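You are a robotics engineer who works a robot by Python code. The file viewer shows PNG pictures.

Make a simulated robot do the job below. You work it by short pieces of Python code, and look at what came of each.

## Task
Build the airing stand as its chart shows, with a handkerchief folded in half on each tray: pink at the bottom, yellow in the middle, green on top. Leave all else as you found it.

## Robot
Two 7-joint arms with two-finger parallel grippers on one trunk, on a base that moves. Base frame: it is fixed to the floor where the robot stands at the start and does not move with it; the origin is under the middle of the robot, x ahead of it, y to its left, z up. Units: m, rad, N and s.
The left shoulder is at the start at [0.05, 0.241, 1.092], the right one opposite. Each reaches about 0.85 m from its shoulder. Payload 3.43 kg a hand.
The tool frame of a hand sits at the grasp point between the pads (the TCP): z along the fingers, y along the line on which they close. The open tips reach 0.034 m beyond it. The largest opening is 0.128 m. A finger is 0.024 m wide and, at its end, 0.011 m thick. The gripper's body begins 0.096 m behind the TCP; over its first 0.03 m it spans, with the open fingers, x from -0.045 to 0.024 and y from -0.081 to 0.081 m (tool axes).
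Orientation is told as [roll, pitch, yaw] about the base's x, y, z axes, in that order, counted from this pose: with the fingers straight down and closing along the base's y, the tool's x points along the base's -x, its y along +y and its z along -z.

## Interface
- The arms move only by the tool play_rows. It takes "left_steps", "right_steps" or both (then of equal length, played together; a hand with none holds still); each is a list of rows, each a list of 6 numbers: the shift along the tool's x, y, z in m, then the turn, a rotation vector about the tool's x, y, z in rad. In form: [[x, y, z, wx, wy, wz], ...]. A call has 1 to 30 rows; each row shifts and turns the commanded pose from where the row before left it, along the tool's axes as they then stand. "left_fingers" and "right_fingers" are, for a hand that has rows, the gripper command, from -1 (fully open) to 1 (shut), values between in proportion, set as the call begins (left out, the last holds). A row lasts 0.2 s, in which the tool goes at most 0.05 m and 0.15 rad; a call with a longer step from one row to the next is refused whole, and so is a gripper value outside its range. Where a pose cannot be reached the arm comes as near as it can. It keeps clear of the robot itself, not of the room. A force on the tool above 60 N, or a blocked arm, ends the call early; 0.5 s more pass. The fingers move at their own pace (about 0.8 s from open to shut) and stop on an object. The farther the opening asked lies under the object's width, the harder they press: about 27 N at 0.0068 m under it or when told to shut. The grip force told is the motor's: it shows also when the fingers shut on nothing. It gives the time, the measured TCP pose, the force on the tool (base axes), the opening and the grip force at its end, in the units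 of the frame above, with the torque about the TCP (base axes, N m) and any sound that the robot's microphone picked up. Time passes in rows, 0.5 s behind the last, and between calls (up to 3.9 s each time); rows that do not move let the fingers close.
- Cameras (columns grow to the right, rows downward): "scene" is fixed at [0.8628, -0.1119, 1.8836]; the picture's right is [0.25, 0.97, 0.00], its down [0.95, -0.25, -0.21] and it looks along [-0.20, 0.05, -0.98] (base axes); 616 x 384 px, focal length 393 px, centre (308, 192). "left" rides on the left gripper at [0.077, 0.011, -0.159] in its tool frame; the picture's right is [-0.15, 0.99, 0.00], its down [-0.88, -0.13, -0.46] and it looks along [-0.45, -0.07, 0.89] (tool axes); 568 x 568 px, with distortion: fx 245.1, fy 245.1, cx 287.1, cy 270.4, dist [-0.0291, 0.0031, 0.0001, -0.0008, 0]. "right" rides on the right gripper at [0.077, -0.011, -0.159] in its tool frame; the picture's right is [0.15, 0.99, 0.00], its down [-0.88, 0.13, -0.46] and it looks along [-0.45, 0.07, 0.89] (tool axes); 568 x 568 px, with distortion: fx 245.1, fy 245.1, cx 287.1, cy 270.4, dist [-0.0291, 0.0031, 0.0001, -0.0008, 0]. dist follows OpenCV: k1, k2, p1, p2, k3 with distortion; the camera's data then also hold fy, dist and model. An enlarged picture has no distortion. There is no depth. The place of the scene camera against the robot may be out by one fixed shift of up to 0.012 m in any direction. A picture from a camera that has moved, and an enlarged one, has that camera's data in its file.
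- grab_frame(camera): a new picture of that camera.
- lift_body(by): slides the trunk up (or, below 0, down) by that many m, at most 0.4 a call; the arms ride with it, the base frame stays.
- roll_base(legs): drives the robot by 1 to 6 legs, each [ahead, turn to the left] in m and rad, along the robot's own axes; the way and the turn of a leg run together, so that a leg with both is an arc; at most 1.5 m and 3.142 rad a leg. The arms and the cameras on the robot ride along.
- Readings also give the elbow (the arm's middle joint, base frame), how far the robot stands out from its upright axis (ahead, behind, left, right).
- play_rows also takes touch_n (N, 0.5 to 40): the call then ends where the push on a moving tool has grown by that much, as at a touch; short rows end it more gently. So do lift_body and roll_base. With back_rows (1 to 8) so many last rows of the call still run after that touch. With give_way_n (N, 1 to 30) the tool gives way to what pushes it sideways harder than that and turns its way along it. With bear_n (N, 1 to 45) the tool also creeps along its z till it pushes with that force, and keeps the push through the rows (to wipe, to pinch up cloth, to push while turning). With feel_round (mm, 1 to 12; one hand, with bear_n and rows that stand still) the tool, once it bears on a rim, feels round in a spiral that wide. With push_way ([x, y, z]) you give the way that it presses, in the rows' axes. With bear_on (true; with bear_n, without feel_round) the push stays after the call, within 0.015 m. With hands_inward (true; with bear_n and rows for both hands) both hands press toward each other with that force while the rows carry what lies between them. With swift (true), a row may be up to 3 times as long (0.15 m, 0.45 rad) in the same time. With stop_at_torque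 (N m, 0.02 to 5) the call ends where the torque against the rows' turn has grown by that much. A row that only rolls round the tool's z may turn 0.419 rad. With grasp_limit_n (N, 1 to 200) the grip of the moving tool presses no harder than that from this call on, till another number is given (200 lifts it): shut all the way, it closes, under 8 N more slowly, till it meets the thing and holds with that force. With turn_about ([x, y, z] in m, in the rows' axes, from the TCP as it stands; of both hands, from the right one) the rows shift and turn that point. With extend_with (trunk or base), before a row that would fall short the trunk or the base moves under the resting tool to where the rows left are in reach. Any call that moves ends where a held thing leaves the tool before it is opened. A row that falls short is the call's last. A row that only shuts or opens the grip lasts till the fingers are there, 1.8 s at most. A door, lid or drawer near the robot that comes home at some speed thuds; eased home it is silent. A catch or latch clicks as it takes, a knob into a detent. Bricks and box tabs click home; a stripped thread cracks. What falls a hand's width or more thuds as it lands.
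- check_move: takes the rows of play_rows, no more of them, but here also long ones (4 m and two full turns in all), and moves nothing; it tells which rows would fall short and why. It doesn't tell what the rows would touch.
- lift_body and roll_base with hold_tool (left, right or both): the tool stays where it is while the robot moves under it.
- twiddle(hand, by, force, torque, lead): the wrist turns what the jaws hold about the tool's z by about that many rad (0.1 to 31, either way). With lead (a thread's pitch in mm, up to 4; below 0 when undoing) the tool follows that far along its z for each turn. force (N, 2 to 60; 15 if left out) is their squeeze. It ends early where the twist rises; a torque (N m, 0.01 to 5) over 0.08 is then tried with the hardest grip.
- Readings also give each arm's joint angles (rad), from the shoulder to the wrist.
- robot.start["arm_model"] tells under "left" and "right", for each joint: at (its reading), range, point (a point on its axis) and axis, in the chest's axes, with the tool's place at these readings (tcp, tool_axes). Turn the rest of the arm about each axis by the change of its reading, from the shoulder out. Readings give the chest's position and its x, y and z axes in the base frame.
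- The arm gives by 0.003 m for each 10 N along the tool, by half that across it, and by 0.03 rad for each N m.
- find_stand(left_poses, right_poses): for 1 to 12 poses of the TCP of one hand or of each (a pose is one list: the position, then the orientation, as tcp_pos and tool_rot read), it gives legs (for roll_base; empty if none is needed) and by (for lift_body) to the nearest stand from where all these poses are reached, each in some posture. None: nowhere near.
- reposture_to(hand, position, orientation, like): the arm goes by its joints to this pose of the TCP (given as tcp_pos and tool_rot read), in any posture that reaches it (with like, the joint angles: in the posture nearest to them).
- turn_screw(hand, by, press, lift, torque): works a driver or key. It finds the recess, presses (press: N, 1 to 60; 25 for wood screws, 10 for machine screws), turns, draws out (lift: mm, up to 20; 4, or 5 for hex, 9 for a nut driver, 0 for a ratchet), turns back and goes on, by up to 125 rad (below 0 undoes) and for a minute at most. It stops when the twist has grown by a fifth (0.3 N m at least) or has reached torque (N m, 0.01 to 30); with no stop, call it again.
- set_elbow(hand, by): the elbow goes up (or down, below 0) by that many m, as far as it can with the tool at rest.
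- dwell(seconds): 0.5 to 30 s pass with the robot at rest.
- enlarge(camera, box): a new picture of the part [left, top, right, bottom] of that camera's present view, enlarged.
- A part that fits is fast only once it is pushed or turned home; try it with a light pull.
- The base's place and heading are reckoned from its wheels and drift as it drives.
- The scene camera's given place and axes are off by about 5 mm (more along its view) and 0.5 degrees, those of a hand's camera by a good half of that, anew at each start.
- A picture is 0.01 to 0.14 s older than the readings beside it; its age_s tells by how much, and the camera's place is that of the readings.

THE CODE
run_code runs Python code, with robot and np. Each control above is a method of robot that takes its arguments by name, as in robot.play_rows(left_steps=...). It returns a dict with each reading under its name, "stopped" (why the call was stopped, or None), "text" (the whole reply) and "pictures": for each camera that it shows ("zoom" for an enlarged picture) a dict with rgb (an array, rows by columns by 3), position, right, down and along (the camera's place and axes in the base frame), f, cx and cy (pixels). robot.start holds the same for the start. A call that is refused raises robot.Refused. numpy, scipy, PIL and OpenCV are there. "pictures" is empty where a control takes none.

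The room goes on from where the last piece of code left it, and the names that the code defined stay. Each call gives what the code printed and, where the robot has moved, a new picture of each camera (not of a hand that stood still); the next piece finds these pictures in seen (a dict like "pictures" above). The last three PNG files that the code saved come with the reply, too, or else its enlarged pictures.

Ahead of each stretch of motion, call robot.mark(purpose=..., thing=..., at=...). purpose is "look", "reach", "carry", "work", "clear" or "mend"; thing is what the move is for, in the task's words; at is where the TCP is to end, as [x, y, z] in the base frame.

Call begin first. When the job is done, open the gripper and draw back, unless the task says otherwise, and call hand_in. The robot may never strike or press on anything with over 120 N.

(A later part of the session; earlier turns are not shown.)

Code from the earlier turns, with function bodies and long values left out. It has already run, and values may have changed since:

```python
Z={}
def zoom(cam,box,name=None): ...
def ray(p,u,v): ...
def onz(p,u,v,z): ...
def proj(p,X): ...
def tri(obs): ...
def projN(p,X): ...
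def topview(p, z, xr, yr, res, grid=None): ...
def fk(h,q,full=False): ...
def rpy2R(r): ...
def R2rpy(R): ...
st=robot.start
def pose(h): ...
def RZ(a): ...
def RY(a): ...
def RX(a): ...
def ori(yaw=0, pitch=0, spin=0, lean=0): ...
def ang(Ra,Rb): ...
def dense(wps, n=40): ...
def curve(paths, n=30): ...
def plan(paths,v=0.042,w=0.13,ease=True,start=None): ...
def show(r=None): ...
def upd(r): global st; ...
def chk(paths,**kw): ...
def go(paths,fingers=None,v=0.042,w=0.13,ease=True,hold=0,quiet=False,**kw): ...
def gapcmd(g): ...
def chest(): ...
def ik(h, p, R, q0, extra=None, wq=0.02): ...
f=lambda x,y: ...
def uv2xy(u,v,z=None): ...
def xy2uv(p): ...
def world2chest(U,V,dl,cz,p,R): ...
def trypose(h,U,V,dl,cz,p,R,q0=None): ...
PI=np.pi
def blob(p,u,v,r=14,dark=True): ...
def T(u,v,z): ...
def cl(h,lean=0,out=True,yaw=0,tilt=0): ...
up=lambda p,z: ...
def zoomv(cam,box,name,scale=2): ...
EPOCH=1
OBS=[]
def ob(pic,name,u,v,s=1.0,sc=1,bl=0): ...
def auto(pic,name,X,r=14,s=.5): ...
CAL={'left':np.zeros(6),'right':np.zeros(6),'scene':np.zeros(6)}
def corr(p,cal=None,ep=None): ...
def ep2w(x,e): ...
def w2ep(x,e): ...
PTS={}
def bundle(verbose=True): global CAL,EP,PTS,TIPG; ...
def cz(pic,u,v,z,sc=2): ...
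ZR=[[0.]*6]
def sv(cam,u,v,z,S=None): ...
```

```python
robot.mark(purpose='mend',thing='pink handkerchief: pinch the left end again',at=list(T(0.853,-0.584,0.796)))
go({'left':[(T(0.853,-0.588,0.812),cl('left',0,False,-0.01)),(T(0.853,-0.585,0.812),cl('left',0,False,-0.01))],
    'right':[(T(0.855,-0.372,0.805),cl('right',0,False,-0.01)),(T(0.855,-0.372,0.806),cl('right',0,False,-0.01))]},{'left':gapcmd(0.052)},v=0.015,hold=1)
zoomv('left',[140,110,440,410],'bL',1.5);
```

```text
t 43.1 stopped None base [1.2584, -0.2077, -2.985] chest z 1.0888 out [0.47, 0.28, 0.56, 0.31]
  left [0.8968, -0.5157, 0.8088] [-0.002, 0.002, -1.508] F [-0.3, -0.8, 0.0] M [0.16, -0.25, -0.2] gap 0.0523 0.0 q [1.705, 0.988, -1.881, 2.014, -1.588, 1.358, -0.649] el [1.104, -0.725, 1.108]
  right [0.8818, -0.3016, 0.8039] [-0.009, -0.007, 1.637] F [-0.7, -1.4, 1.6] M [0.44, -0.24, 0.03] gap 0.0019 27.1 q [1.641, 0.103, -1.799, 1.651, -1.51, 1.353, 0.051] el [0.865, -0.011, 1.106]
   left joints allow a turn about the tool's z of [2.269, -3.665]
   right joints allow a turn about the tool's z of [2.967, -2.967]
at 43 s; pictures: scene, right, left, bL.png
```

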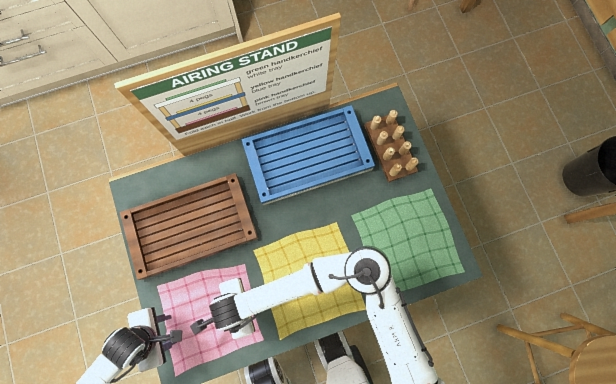

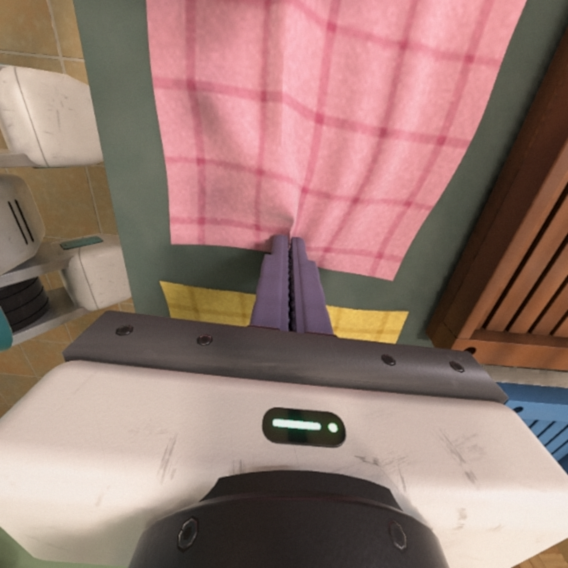

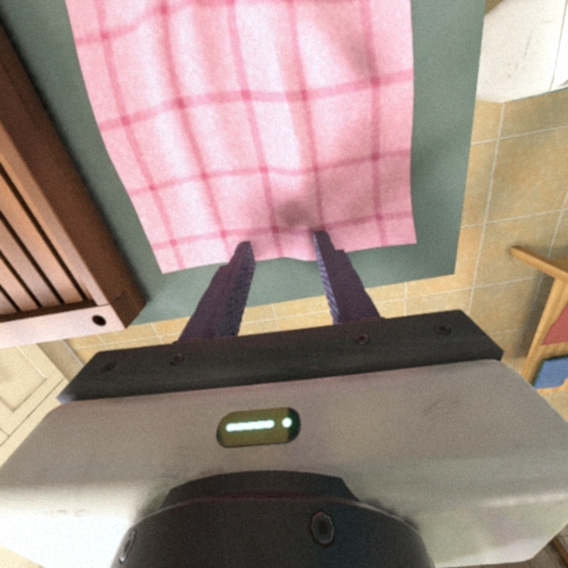

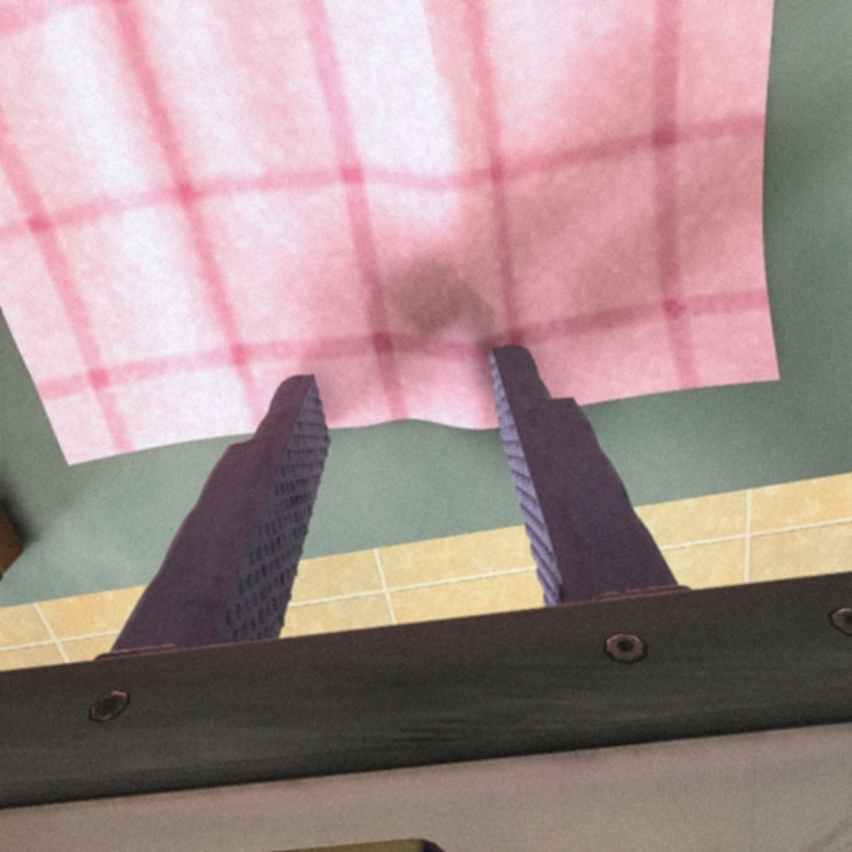

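```python
a,b=cz('bL',68,465,.76,1.5),cz('bL',779,379,.762,1.5); print(a,b,(a+b)/2,cz('bL',398,418,.76,1.5),cz('bL',382,342,.76,1.5))
um=(a[0]+b[0])/2
go({'left':[(T(um,-0.585,0.798),cl('left',0,False,-0.01))]},{'left':gapcmd(0.06)},v=0.012,quiet=True)
upd(robot.play_rows(left_steps=ZR*4,bear_n=9)); 
upd(robot.play_rows(left_steps=ZR*5,left_fingers=1,bear_n=9)); show()
zoomv('left',[140,110,440,410],'bL',1.5);
```

```text
[ 0.7302 -0.5972  0.76  ] [ 0.9712 -0.605   0.762 ] [ 0.8507 -0.6011  0.761 ] [ 0.8469 -0.5988  0.76  ] [ 0.8466 -0.5719  0.76  ]
t 50.8 stopped None base [1.2584, -0.2077, -2.985] chest z 1.0888 out [0.48, 0.28, 0.55, 0.31]
  left [0.8956, -0.514, 0.7952] [0.0, -0.002, -1.499] F [2.0, 0.6, 10.0] M [0.01, -0.21, 0.09] gap 0.0072 3.9 q [1.67, 0.972, -1.887, 2.0, -1.616, 1.337, -0.634] el [1.099, -0.723, 1.102]
  right [0.8823, -0.3013, 0.8039] [-0.007, -0.007, 1.637] F [-0.8, -1.4, 1.7] M [0.41, -0.26, 0.03] gap 0.0019 26.8 q [1.641, 0.103, -1.799, 1.651, -1.51, 1.351, 0.051] el [0.865, -0.011, 1.106]
   left_mean force [1.97, 0.54, 9.18]
   right_mean force [-0.78, -1.36, 1.6]
   left joints allow a turn about the tool's z of [2.269, -3.665]
at 51 s; pictures: scene, left, bL.png
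```

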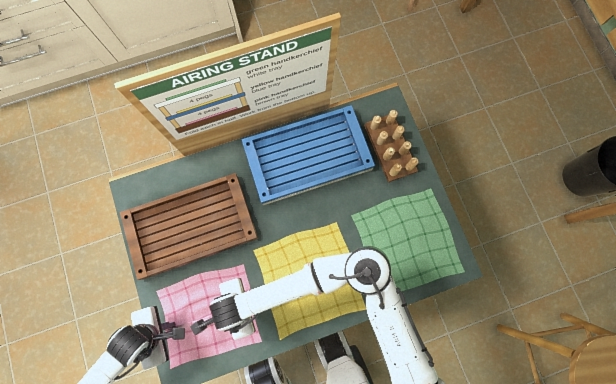

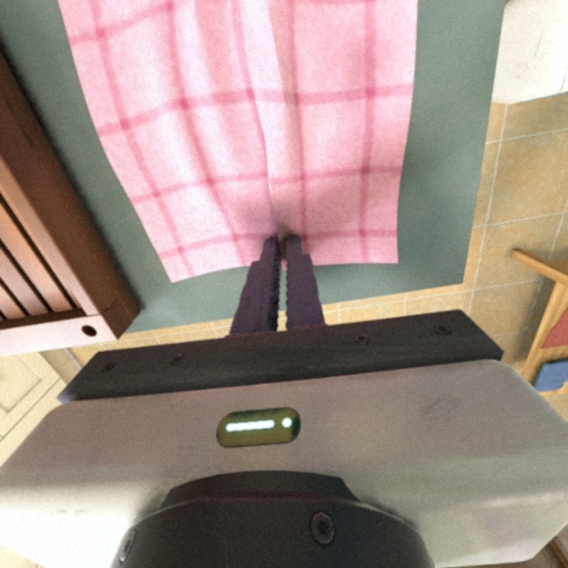

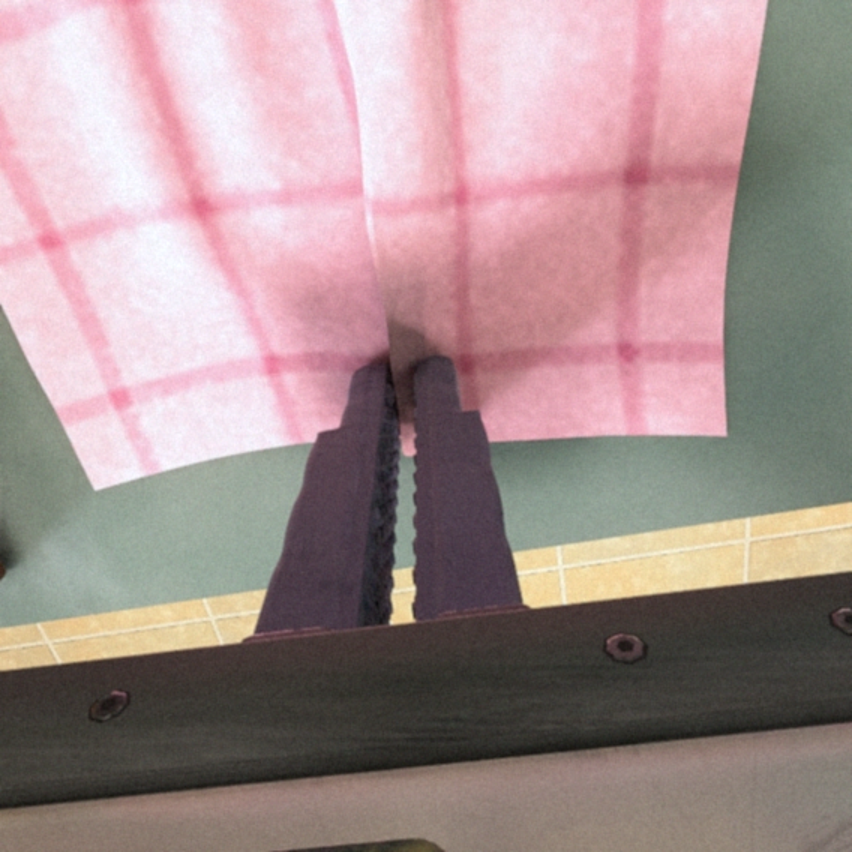

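```python
upd(robot.dwell(seconds=0.5)); show()
zoomv('left',[140,110,440,410],'bL',1.5);
print(cz('bL',96,489,.76,1.5),cz('bL',727,436,.762,1.5))
```

```text
t 51.3 stopped None base [1.2584, -0.2077, -2.985] chest z 1.0888 out [0.48, 0.28, 0.55, 0.31]
  left [0.8956, -0.514, 0.7952] [0.0, -0.002, -1.499] F [2.0, 0.4, 10.0] M [0.06, -0.22, 0.13] gap 0.0072 3.7 q [1.672, 0.972, -1.887, 1.998, -1.616, 1.337, -0.634] el [1.099, -0.723, 1.102]
  right [0.8824, -0.3013, 0.8038] [-0.007, -0.007, 1.637] F [-0.6, -1.3, 1.5] M [0.41, -0.23, 0.03] gap 0.0019 27.0 q [1.641, 0.103, -1.799, 1.651, -1.51, 1.351, 0.051] el [0.865, -0.011, 1.106]
   left_mean force [2.09, 0.53, 10.03]
   right_mean force [-0.77, -1.37, 1.61]
[ 0.7439 -0.6011  0.76  ] [ 0.9491 -0.6133  0.762 ]
at 51 s; pictures: scene, bL.png
```

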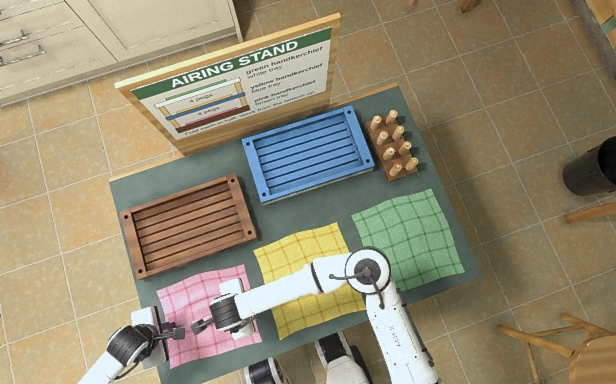

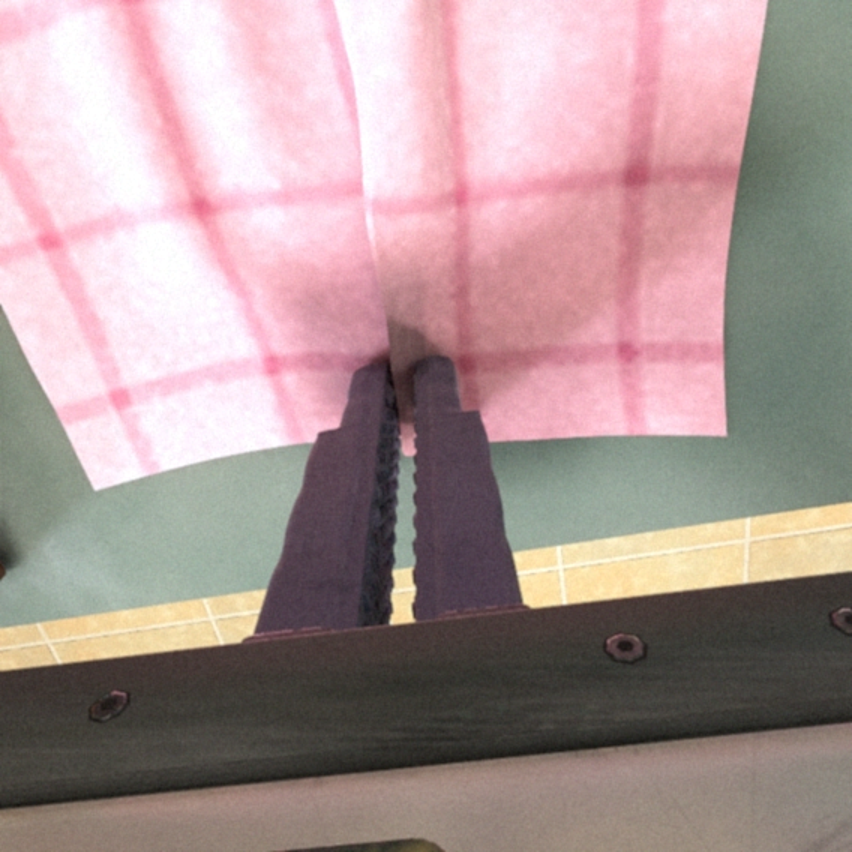

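```python
upd(robot.play_rows(left_steps=ZR*2,left_fingers=1)); show()
zoomv('left',[140,110,440,410],'bL',1.5);
```

```text
t 51.8 stopped None base [1.2584, -0.2077, -2.985] chest z 1.0888 out [0.48, 0.28, 0.55, 0.31]
  left [0.8956, -0.514, 0.7952] [0.0, -0.002, -1.499] F [2.3, 0.6, 9.9] M [0.01, -0.19, 0.1] gap 0.0072 3.7 q [1.672, 0.972, -1.887, 1.998, -1.616, 1.337, -0.634] el [1.099, -0.723, 1.102]
  right [0.8823, -0.3013, 0.8039] [-0.007, -0.007, 1.637] F [-0.8, -1.3, 1.5] M [0.41, -0.26, 0.04] gap 0.0019 26.9 q [1.641, 0.103, -1.799, 1.651, -1.51, 1.351, 0.051] el [0.865, -0.011, 1.106]
   left_mean force [2.11, 0.53, 9.99]
   right_mean force [-0.78, -1.37, 1.61]
   left joints allow a turn about the tool's z of [2.269, -3.665]
at 52 s; pictures: scene, bL.png
```

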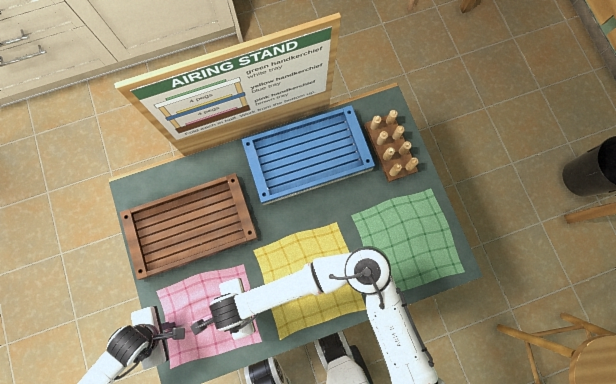

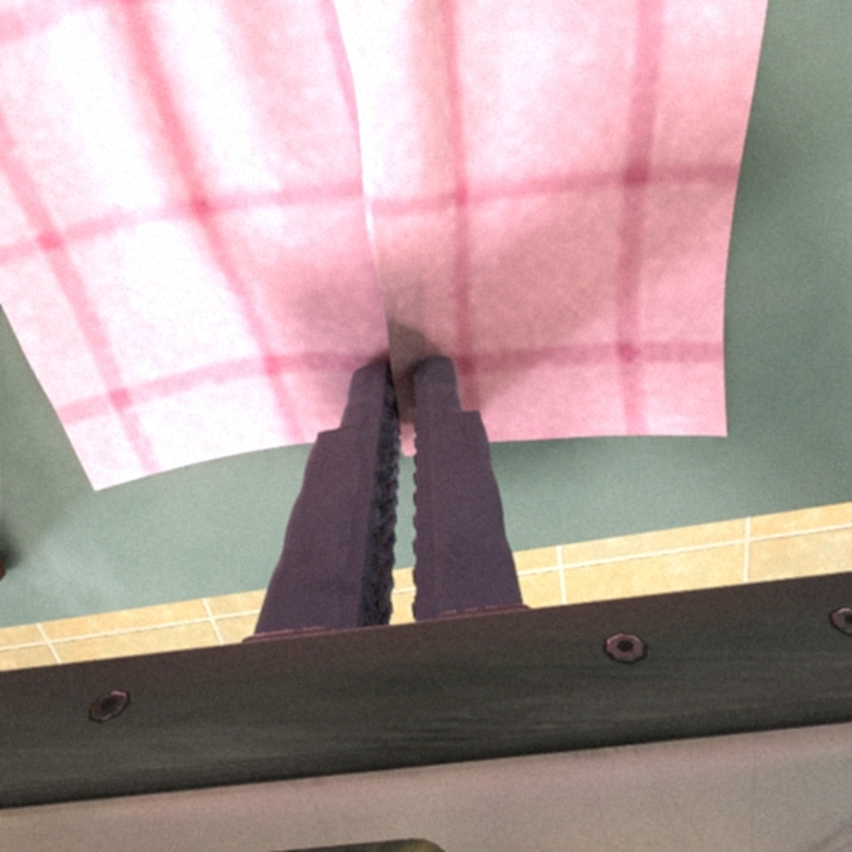

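```python
upd(robot.play_rows(left_steps=[[0,0,-0.002,0,0,0]]+ZR*3,left_fingers=1)); show()
print(st['text'])
```

```text
t 52.7 stopped None base [1.2584, -0.2077, -2.985] chest z 1.0888 out [0.48, 0.28, 0.55, 0.31]
  left [0.8954, -0.5143, 0.7952] [0.003, 0.0, -1.499] F [2.8, 1.2, 6.2] M [0.09, -0.1, 0.08] gap 0.0022 24.2 q [1.67, 0.972, -1.885, 1.995, -1.613, 1.339, -0.637] el [1.099, -0.723, 1.102]
  right [0.8822, -0.3015, 0.8039] [-0.007, -0.007, 1.637] F [-0.7, -1.9, 1.5] M [0.48, -0.24, 0.08] gap 0.0019 26.4 q [1.641, 0.103, -1.799, 1.651, -1.51, 1.351, 0.051] el [0.865, -0.011, 1.106]
   left_mean force [2.67, 1.21, 6.0]
   right_mean force [-0.72, -1.78, 1.55]
   left joints allow a turn about the tool's z of [2.269, -3.665]
clock: 52.7
left_tcp_pos: [0.8954, -0.5143, 0.7952]
left_tool_rot: [0.003, 0.0, -1.499]
left_contact_force: [2.8, 1.2, 6.2]
left_mean force: [2.67, 1.21, 6.0]
left_moment: [0.09, -0.1, 0.08]
left_finger_gap: 0.0022
left_finger_force: 24.2
left_joint angles: [1.67, 0.972, -1.885, 1.995, -1.613, 1.339, -0.637]
left_elbow: [1.099, -0.723, 1.102]
right_tcp_pos: [0.8822, -0.3015, 0.8039]
right_tool_rot: [-0.007, -0.007, 1.637]
right_contact_force: [-0.7, -1.9, 1.5]
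right_mean force: [-0.72, -1.78, 1.55]
right_moment: [0.48, -0.24, 0.08]
right_finger_gap: 0.0019
right_finger_force: 26.4
right_joint angles: [1.641, 0.103, -1.799, 1.651, -1.51, 1.351, 0.051]
right_elbow: [0.865, -0.011, 1.106]
left joints allow a turn about the tool's z of: [2.269, -3.665]
trunk travel left (down, up): [-0.26, 0.141]
robot x, y, heading: [1.2584, -0.2077, -2.985]
stands out: [0.48, 0.28, 0.55, 0.31]
chest position: [1.2607, -0.205, 1.0888]
chest axes: [[-0.9879, -0.1554, 0.0005], [0.1554, -0.9879, 0.0002], [0.0005, 0.0003, 1.0]]
at 53 s; pictures: scene, left
```

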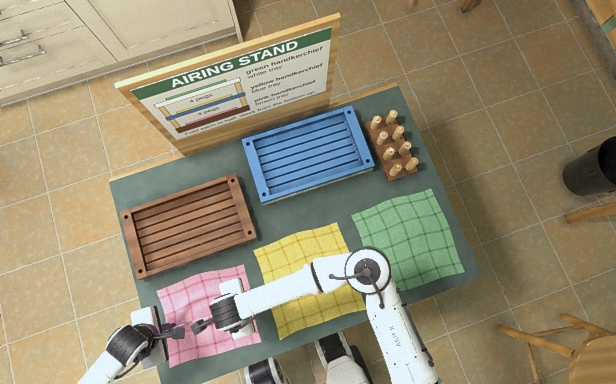

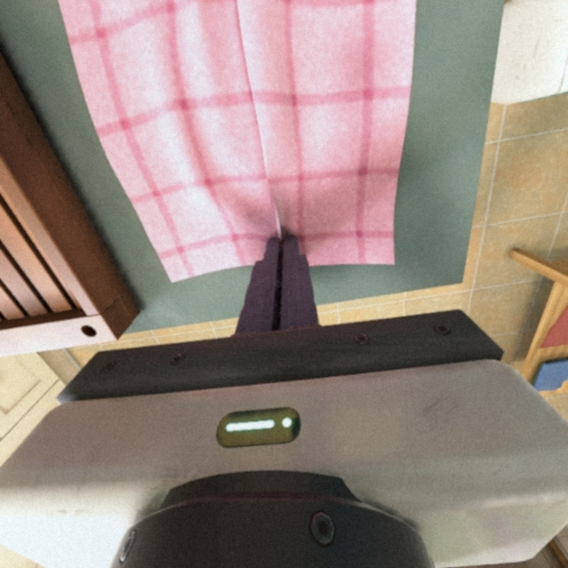

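```python
def trayframe(hs):
    # hs: holes FL,FR,NL,NR in present odometry frame
    FL,FR,NL,NR=[np.array(x,float) for x in hs]; c=(FL+FR+NL+NR)/4
    b=(FR+NR-FL-NL); b[2]=0; b/=np.linalg.norm(b); a=np.array([b[1],-b[0],0])
    return c,a,b,np.arctan2(-a[1],-a[0])
BR=trayframe([PTS['br'+k] for k in ['FL','FR','NL','NR']]); print(BR,xy2uv(BR[0]))
def clothpose(h,fr,a,z,lean,sp=0.22,db=0):
    c,A,B,yw=fr; s=-1 if h=='left' else 1
    R=ori(yw,lean,spin=s*PI/2); tip=c+A*a+B*(s*sp/2+db); tip[2]=z
    return tip-R[:,2]*0.034,R
robot.mark(purpose='carry',thing='pink handkerchief',at=list(clothpose('right',BR,0.043,0.80,0.65)[0]))
go({'left':[(T(0.852,-0.587,0.88),cl('left',0,False,0)),(T(0.835,-0.584,0.965),cl('left',0.05,False,0))],
    'right':[(T(0.854,-0.369,0.88),cl('right',0,False,0)),(T(0.835,-0.364,0.965),cl('right',0.05,False,0))]},v=0.025)
```

```text
(array([ 0.6356, -0.4127,  0.8001]), array([0.995 , 0.1002, 0.    ]), array([-0.1002,  0.995 ,  0.    ]), np.float64(-3.0411884763846415)) [ 0.6006 -0.4622  0.8001]
t 54.8 stopped None base [1.2584, -0.2077, -2.985] chest z 1.0885 out [0.49, 0.28, 0.55, 0.32]
  left [0.8786, -0.5158, 0.9637] [-0.044, -0.002, -1.491] F [0.5, 0.9, -0.1] M [0.28, -0.02, -0.11] gap 0.0022 24.7 q [1.962, 0.955, -1.688, 1.925, -1.326, 1.656, -0.677] el [1.107, -0.718, 1.161]
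  right [0.861, -0.2963, 0.9651] [0.047, 0.003, 1.655] F [1.1, -2.3, 1.6] M [0.32, 0.32, 0.11] gap 0.0019 27.5 q [1.89, 0.15, -1.578, 1.602, -1.3, 1.595, -0.044] el [0.879, 0.006, 1.186]
   left joints allow a turn about the tool's z of [2.269, -3.665]
   right joints allow a turn about the tool's z of [3.665, -2.967]
at 55 s; pictures: scene, right, left
```

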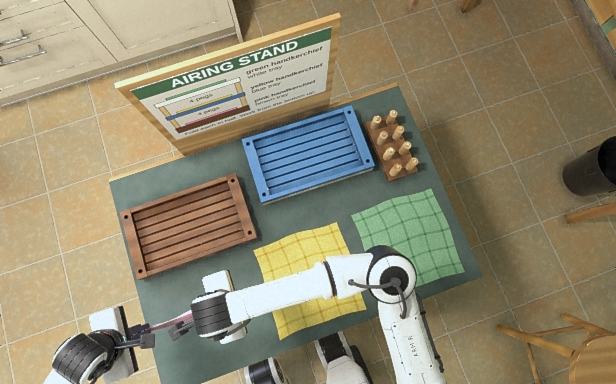

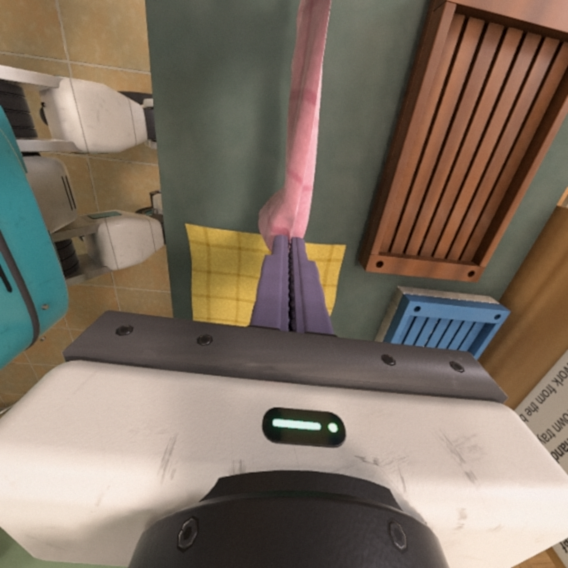

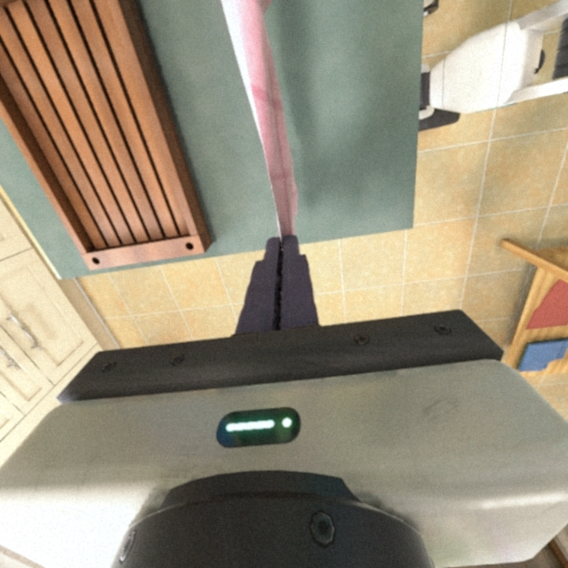

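```python
def zat(cam,X,half,name,scale=0):
    # enlarge round a world point
    p=dict(robot.grab_frame(camera=cam)['pictures'][cam]); p['cam']=cam;p['epoch']=EPOCH
    u,v=proj(corr(p),X); W,Hh=p['rgb'].shape[1],p['rgb'].shape[0]
    if not(4<u<W-4 and 4<v<Hh-4): return None
    l=int(np.clip(u-half,0,W-2*half)); t=int(np.clip(v-half,0,Hh-2*half))
    return zoomv(cam,[l,t,l+2*half,t+2*half],name,scale)
NZ=[0]
def seehole(cam,name,X=None,add=True,half=48,rad=0.006):
    X=PTS[name] if X is None else X
    NZ[0]+=1; k='z%d'%NZ[0]; p=zat(cam,X,half,k)
    if p is None: print(name,'not in view'); return
    q=corr(p); uv=proj(q,X); r=q['f']*rad/((X-q['position'])@q['along'])
    try: u,v,a=blob(p,*uv,int(r*1.9)+3)
    except Exception as e: print(name,'fail'); return
    ok=0.35<a/(PI*r*r)<1.5 and np.hypot(u-uv[0],v-uv[1])<r*1.2
    print(cam,name,'off px',np.round([u-uv[0],v-uv[1]],1),'r',round(r,1),'area',round(a/(PI*r*r),2),'d mm',((onz(q,u,v,X[2])-X)*1000).round(1)[:2],ok)
    if ok and add: OBS.append((k,name,u,v,1.0))
    return k
for c,n in [('right','brNR'),('right','brFR'),('left','brNL'),('left','brFL'),('right','blNL'),('right','blFL')]: seehole(c,n)
bundle(False); BR=trayframe([PTS['br'+k] for k in ['FL','FR','NL','NR']]); print(BR[0],CAL)
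FLOOR=BR[0][2]-0.014
P={h:[clothpose(h,BR,0.06,0.935,0.25),clothpose(h,BR,-0.055,FLOOR+0.13,0.38),clothpose(h,BR,-0.066,FLOOR+0.112,0.4)] for h in ['left','right']}
r=chk(P)
if 'every row' in r['text']: go(P,v=0.022)
```

```text
right brNR off px [ 0.7 -1.9] r 23.1 area 0.94 d mm [ 0.  -0.6] True
right brFR off px [ 1.9 -1.9] r 21.4 area 0.88 d mm [-0.2 -0.7] True
left brNL off px [ 1.5 -0.7] r 24.2 area 0.98 d mm [0.4 0.2] True
left brFL off px [ 0.2 -1.1] r 22.2 area 0.94 d mm [0.2 0.3] True
right blNL off px [ 0.4 -2.7] r 20.8 area 0.85 d mm [ 0.3 -0.9] True
right blFL off px [ 1.8 -1.5] r 19.1 area 0.8 d mm [-0.2 -0.7] True
[ 0.6357 -0.4127  0.8009] {'left': array([ 0.0028,  0.0007, -0.0023,  0.0011, -0.0009,  0.004 ]), 'right': array([-0.0011,  0.0008, -0.0019,  0.0018,  0.0019, -0.0021]), 'scene': array([-0.0108, -0.019 , -0.0022,  0.0014,  0.0023, -0.0156])}
9 rows: every row is in reach
t 60.6 stopped None base [1.2584, -0.2077, -2.985] chest z 1.0878 out [0.73, 0.28, 0.4, 0.3]
  left [0.594, -0.5276, 0.9315] [-0.403, 0.003, -1.471] F [1.4, 1.2, 0.4] M [0.36, 0.02, -0.14] gap 0.0022 24.9 q [1.724, 0.391, -1.684, 0.874, -1.593, 1.251, -1.126] el [0.976, -0.595, 1.131]
  right [0.5716, -0.3079, 0.93] [0.4, -0.004, 1.67] F [1.3, -3.4, 2.7] M [0.31, 0.02, 0.02] gap 0.0019 27.0 q [1.703, -0.243, -1.709, 0.34, -1.613, 1.318, -0.913] el [0.898, -0.113, 1.124]
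   left joints allow a turn about the tool's z of [1.745, -4.014]
   right joints allow a turn about the tool's z of [3.84, -2.094]
at 61 s; pictures: scene, right, left, 089_zoom.png, 091_zoom.png, 093_zoom.png
```

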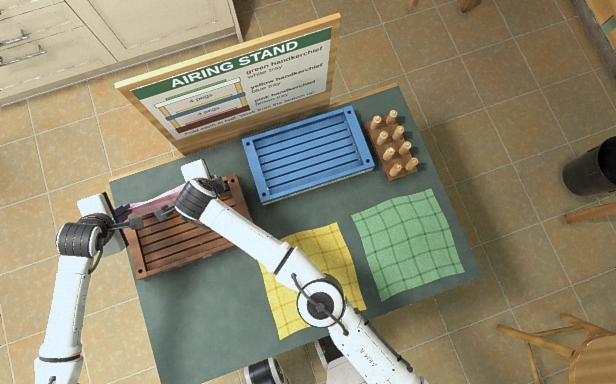

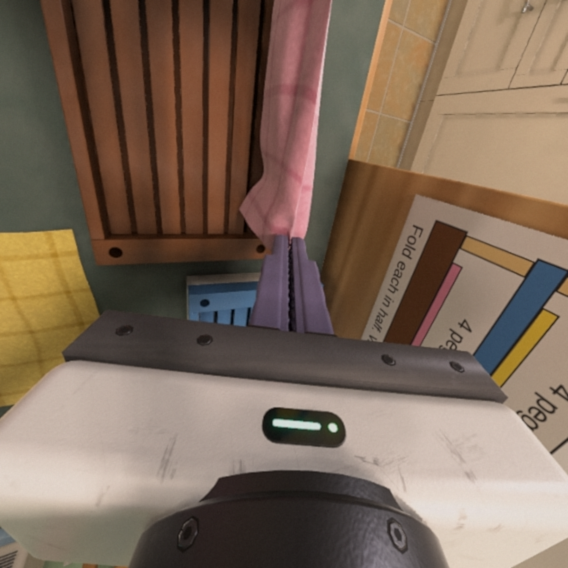

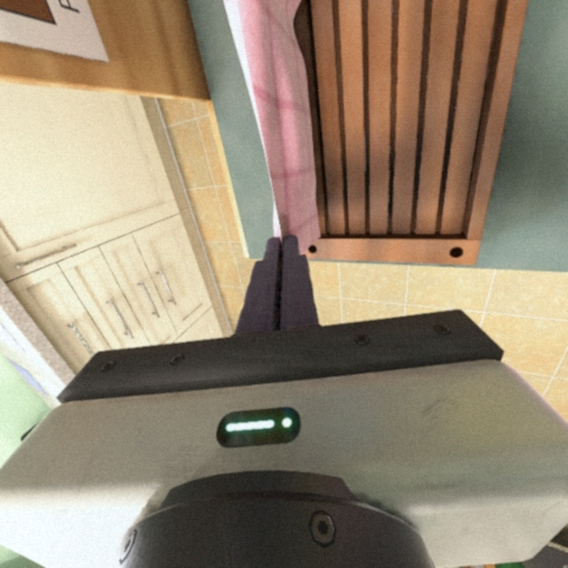

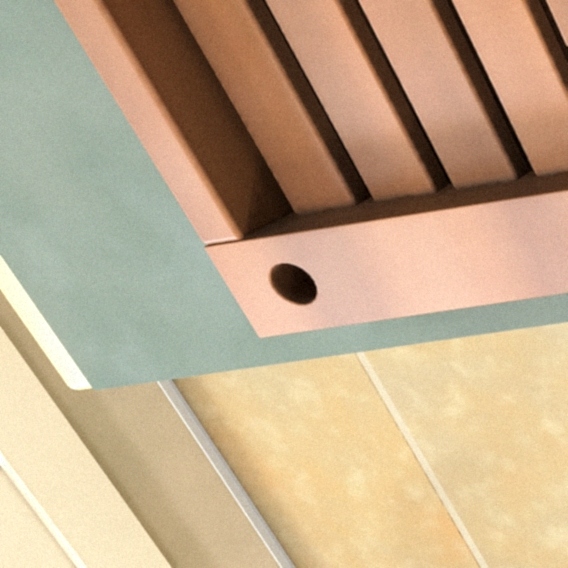

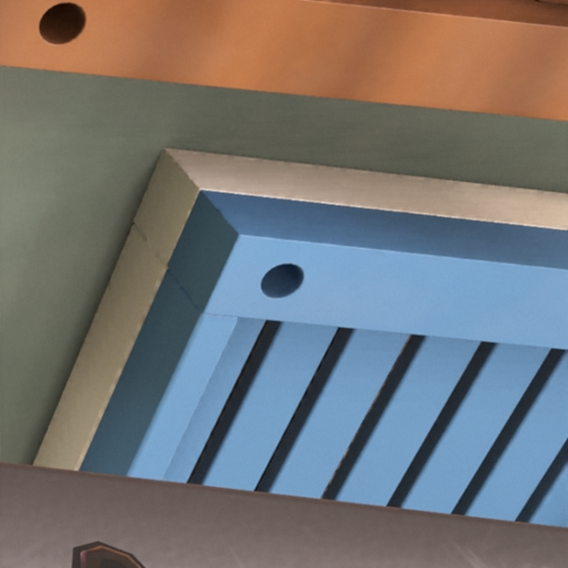

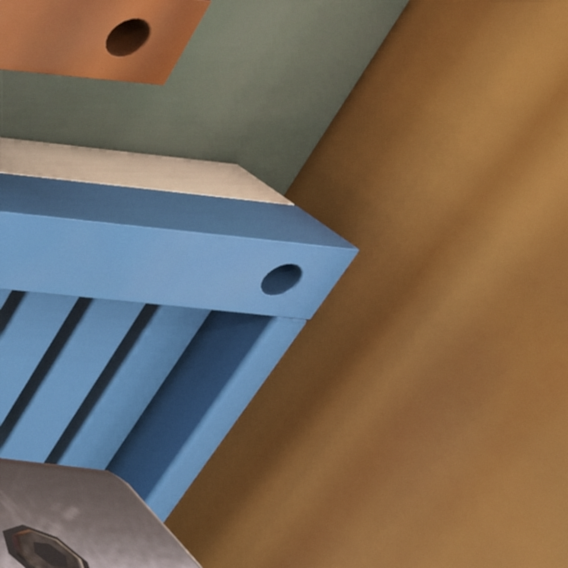

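```python
for c,n in [('right','brNR'),('left','brNL'),('left','brFL')]: seehole(c,n)
zoomv('right',[180,80,380,280],'cR',1.5);zoomv('left',[190,0,470,280],'cL',1.5);zoomv('scene',[105,160,255,260],'cS',2);
```

```text
right brNR off px [2.2 2.8] r 33.6 area 1.17 d mm [-0.3  0.5] True
left brNL off px [ 1.6 -0.8] r 33.3 area 1.16 d mm [0.2 0.2] True
left brFL off px [ 1.1 -0.9] r 27.5 area 0.94 d mm [0.2 0.3] True
at 61 s; pictures: cR.png, cL.png, cS.png
```

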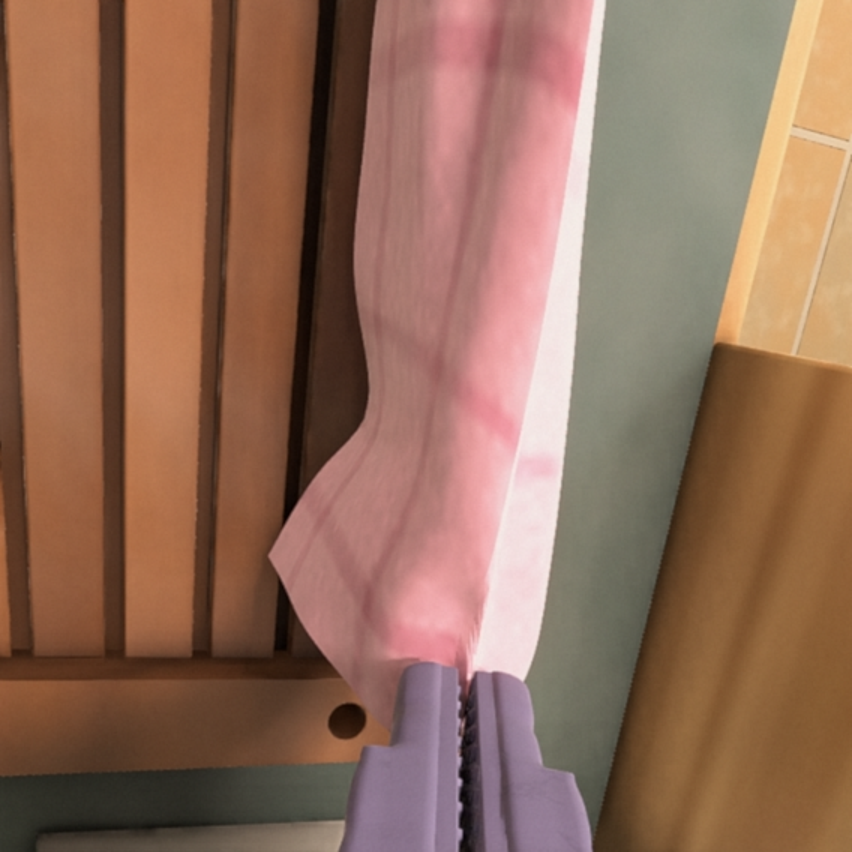

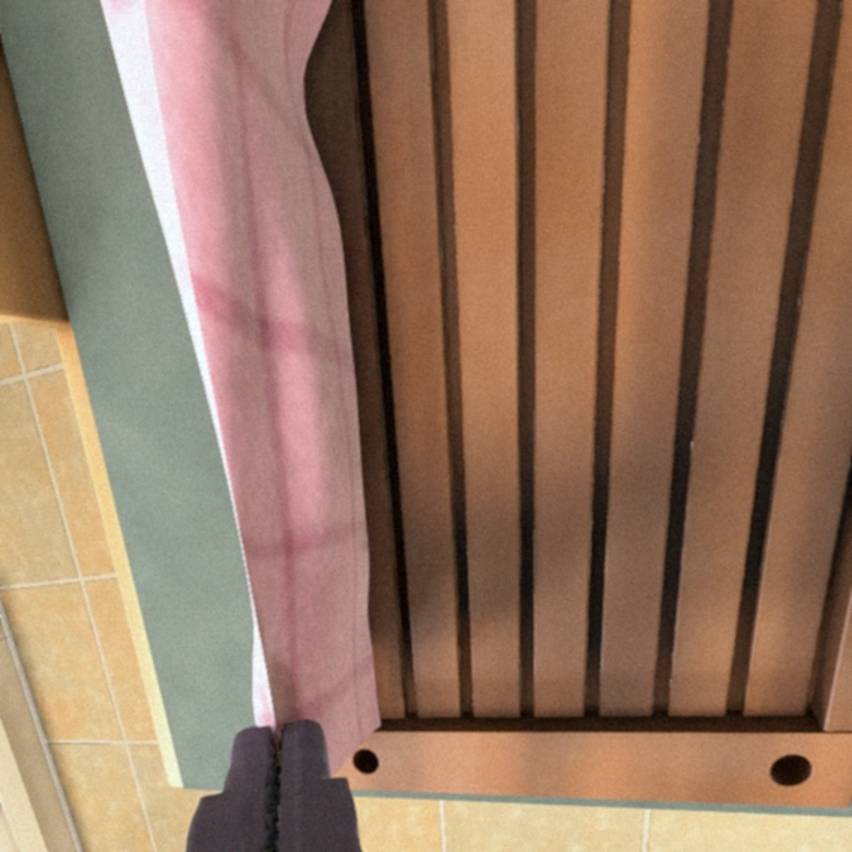

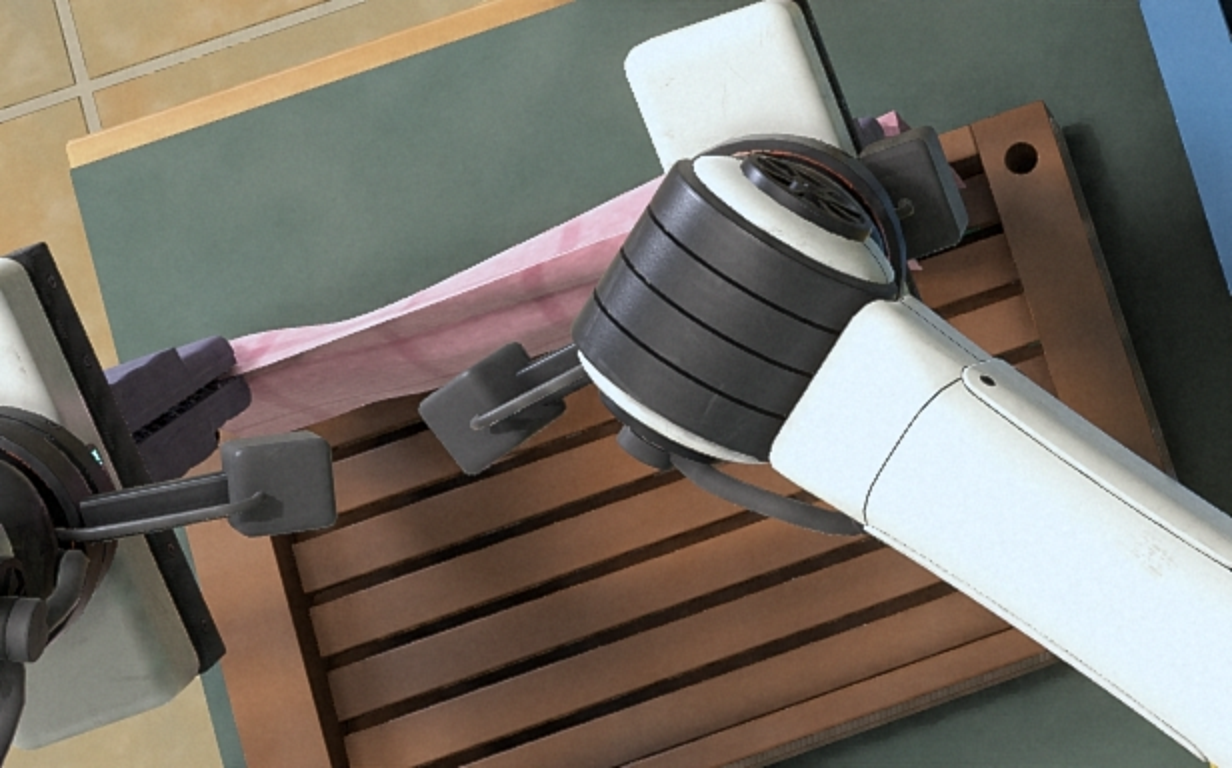

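```python
def inT(fr,X): c,A,B,_=fr; return np.array([(X-c)@A,(X-c)@B,X[2]])
def tri2(*obs):
    return tri([(corr(Z[k]),u/s,v/s) for k,u,v,s in obs])
X,e=tri2(('cR',270,556,1.5),('cS',920,267,2)); print(inT(BR,X),e)
X,e=tri2(('cL',380,727,1.5),('cS',218,436,2)); print(inT(BR,X),e)
for k,u,v in [('cL',380,727),('cL',345,250),('cL',305,80),('cR',368,415),('cR',355,260),('cR',270,556)]: print(k,[inT(BR,onz(corr(Z[k]),u/1.5,v/1.5,z)) for z in (0.79,0.80)])
for v in [(386,720),(412,716),(464,716),(526,716),(593,716),(660,716),(735,716),(812,716)]: print(inT(BR,onz(corr(Z['cL']),v[0]/1.5,v[1]/1.5,FLOOR)))
```

```text
[-0.0528  0.1065  0.7955] [0.0003921465106241277, 0.00039214651062409163]
[-0.1254 -0.2054  0.6372] [0.004907100558489329, 0.004907100558489206]
cL [array([-0.0733, -0.142 ,  0.79  ]), array([-0.0699, -0.1382,  0.8   ])]
cL [array([-0.069 ,  0.0271,  0.79  ]), array([-0.0657,  0.025 ,  0.8   ])]
cL [array([-0.0768,  0.0714,  0.79  ]), array([-0.0732,  0.0677,  0.8   ])]
cR [array([-0.0785,  0.0676,  0.79  ]), array([-0.075 ,  0.0663,  0.8   ])]
cR [array([-0.0707,  0.0306,  0.79  ]), array([-0.0674,  0.0307,  0.8   ])]
cR [array([-0.0538,  0.1079,  0.79  ]), array([-0.0512,  0.1053,  0.8   ])]
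[-0.0713 -0.1399  0.7869]
[-0.0594 -0.1381  0.7869]
[-0.0369 -0.1383  0.7869]
[-0.0118 -0.1385  0.7869]
[ 0.0135 -0.1386  0.7869]
[ 0.037  -0.1388  0.7869]
[ 0.0615 -0.139   0.7869]
[ 0.0848 -0.1392  0.7869]
at 61 s; pictures: none, as the robot has not moved
```

```python
P={h:[clothpose(h,BR,-0.054,FLOOR+0.098,0.42,db=0.006),clothpose(h,BR,-0.02,FLOOR+0.074,0.5,db=0.006),clothpose(h,BR,0.018,FLOOR+0.042,0.6,db=0.005),clothpose(h,BR,0.047,FLOOR+0.014,0.66,db=0.004)] for h in ['left','right']}
r=chk(P)
if 'every row' in r['text']: go(P,v=0.014)
zoomv('scene',[105,165,275,290],'cS',2);
```

```text
5 rows: every row is in reach
t 64.4 stopped None base [1.2584, -0.2077, -2.985] chest z 1.0894 out [0.62, 0.28, 0.53, 0.33]
  left [0.7142, -0.5113, 0.8274] [-0.663, 0.0, -1.47] F [0.2, -0.5, 1.1] M [0.38, -0.32, -0.35] gap 0.0022 24.6 q [1.62, 0.84, -1.878, 1.848, -2.26, 0.984, -0.337] el [1.064, -0.701, 1.094]
  right [0.6923, -0.2924, 0.8276] [0.66, 0.0, 1.672] F [1.9, -0.8, 2.2] M [0.0, -0.02, 0.1] gap 0.0019 26.5 q [1.712, 0.133, -1.983, 1.571, -2.133, 1.183, 0.141] el [0.866, -0.0, 1.125]
   left joints allow a turn about the tool's z of [2.967, -4.189]
   right joints allow a turn about the tool's z of [3.491, -3.316]
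at 64 s; pictures: scene, right, left, cS.png
```

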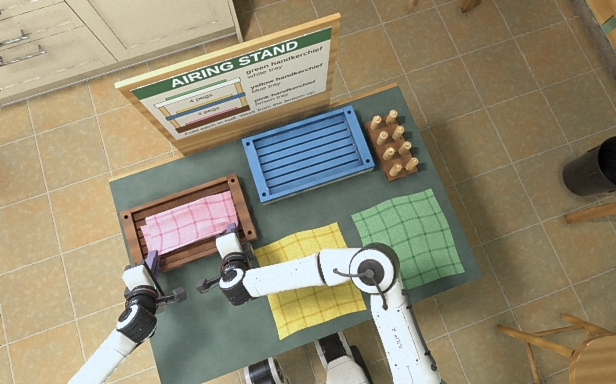

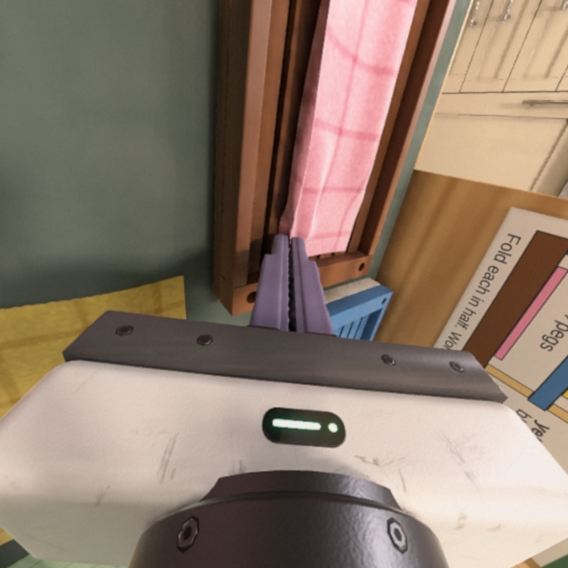

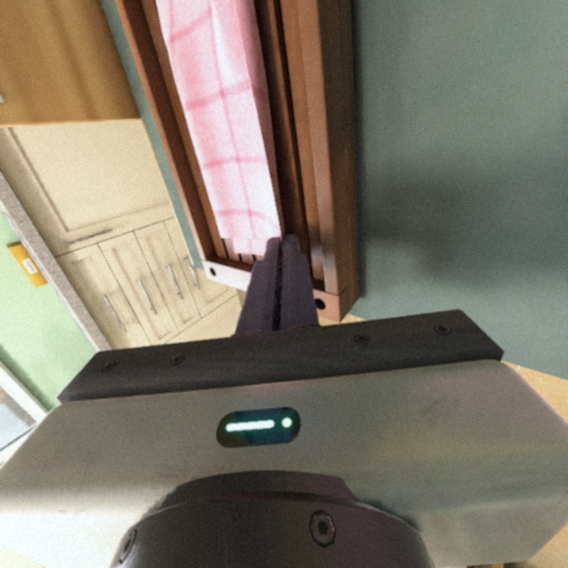

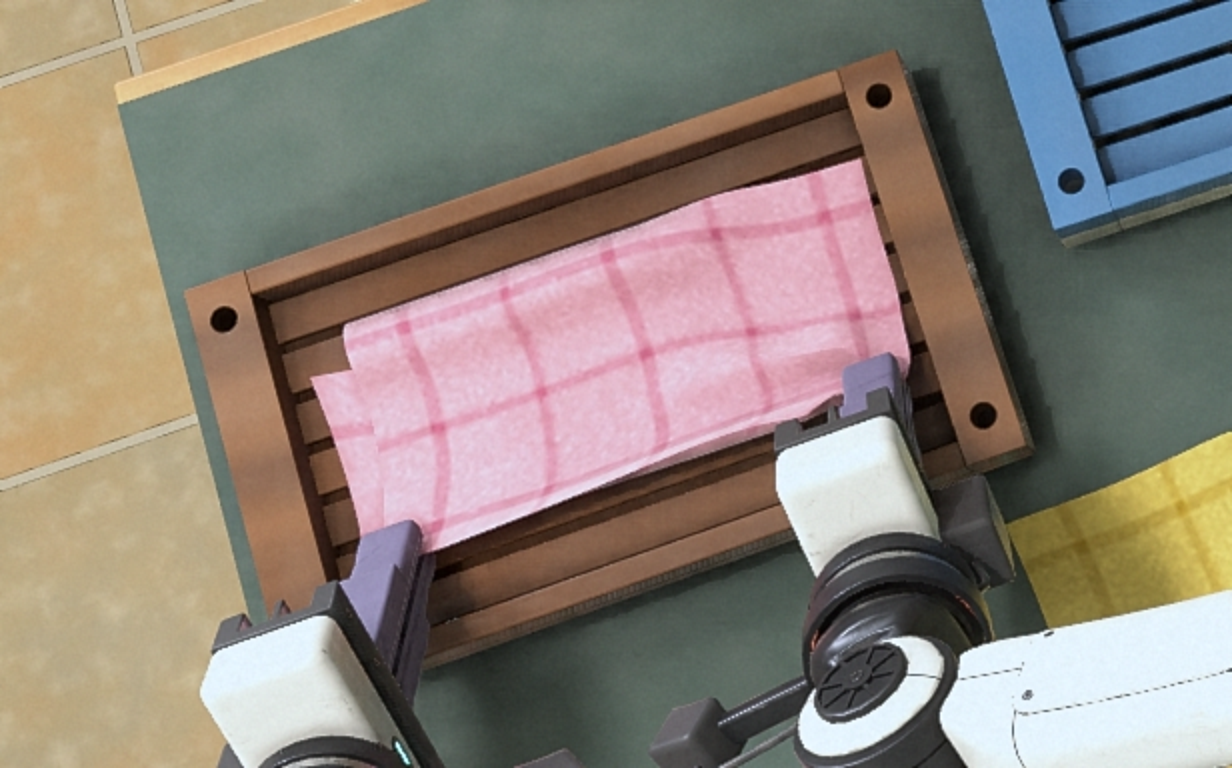

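```python
zoomv('scene',[128,195,200,262],'cS',2);zoomv('left',[165,130,305,290],'cL',1.5);zoomv('right',[270,120,410,280],'cR',1.5);
```

```text
at 64 s; pictures: cS.png, cL.png, cR.png
```

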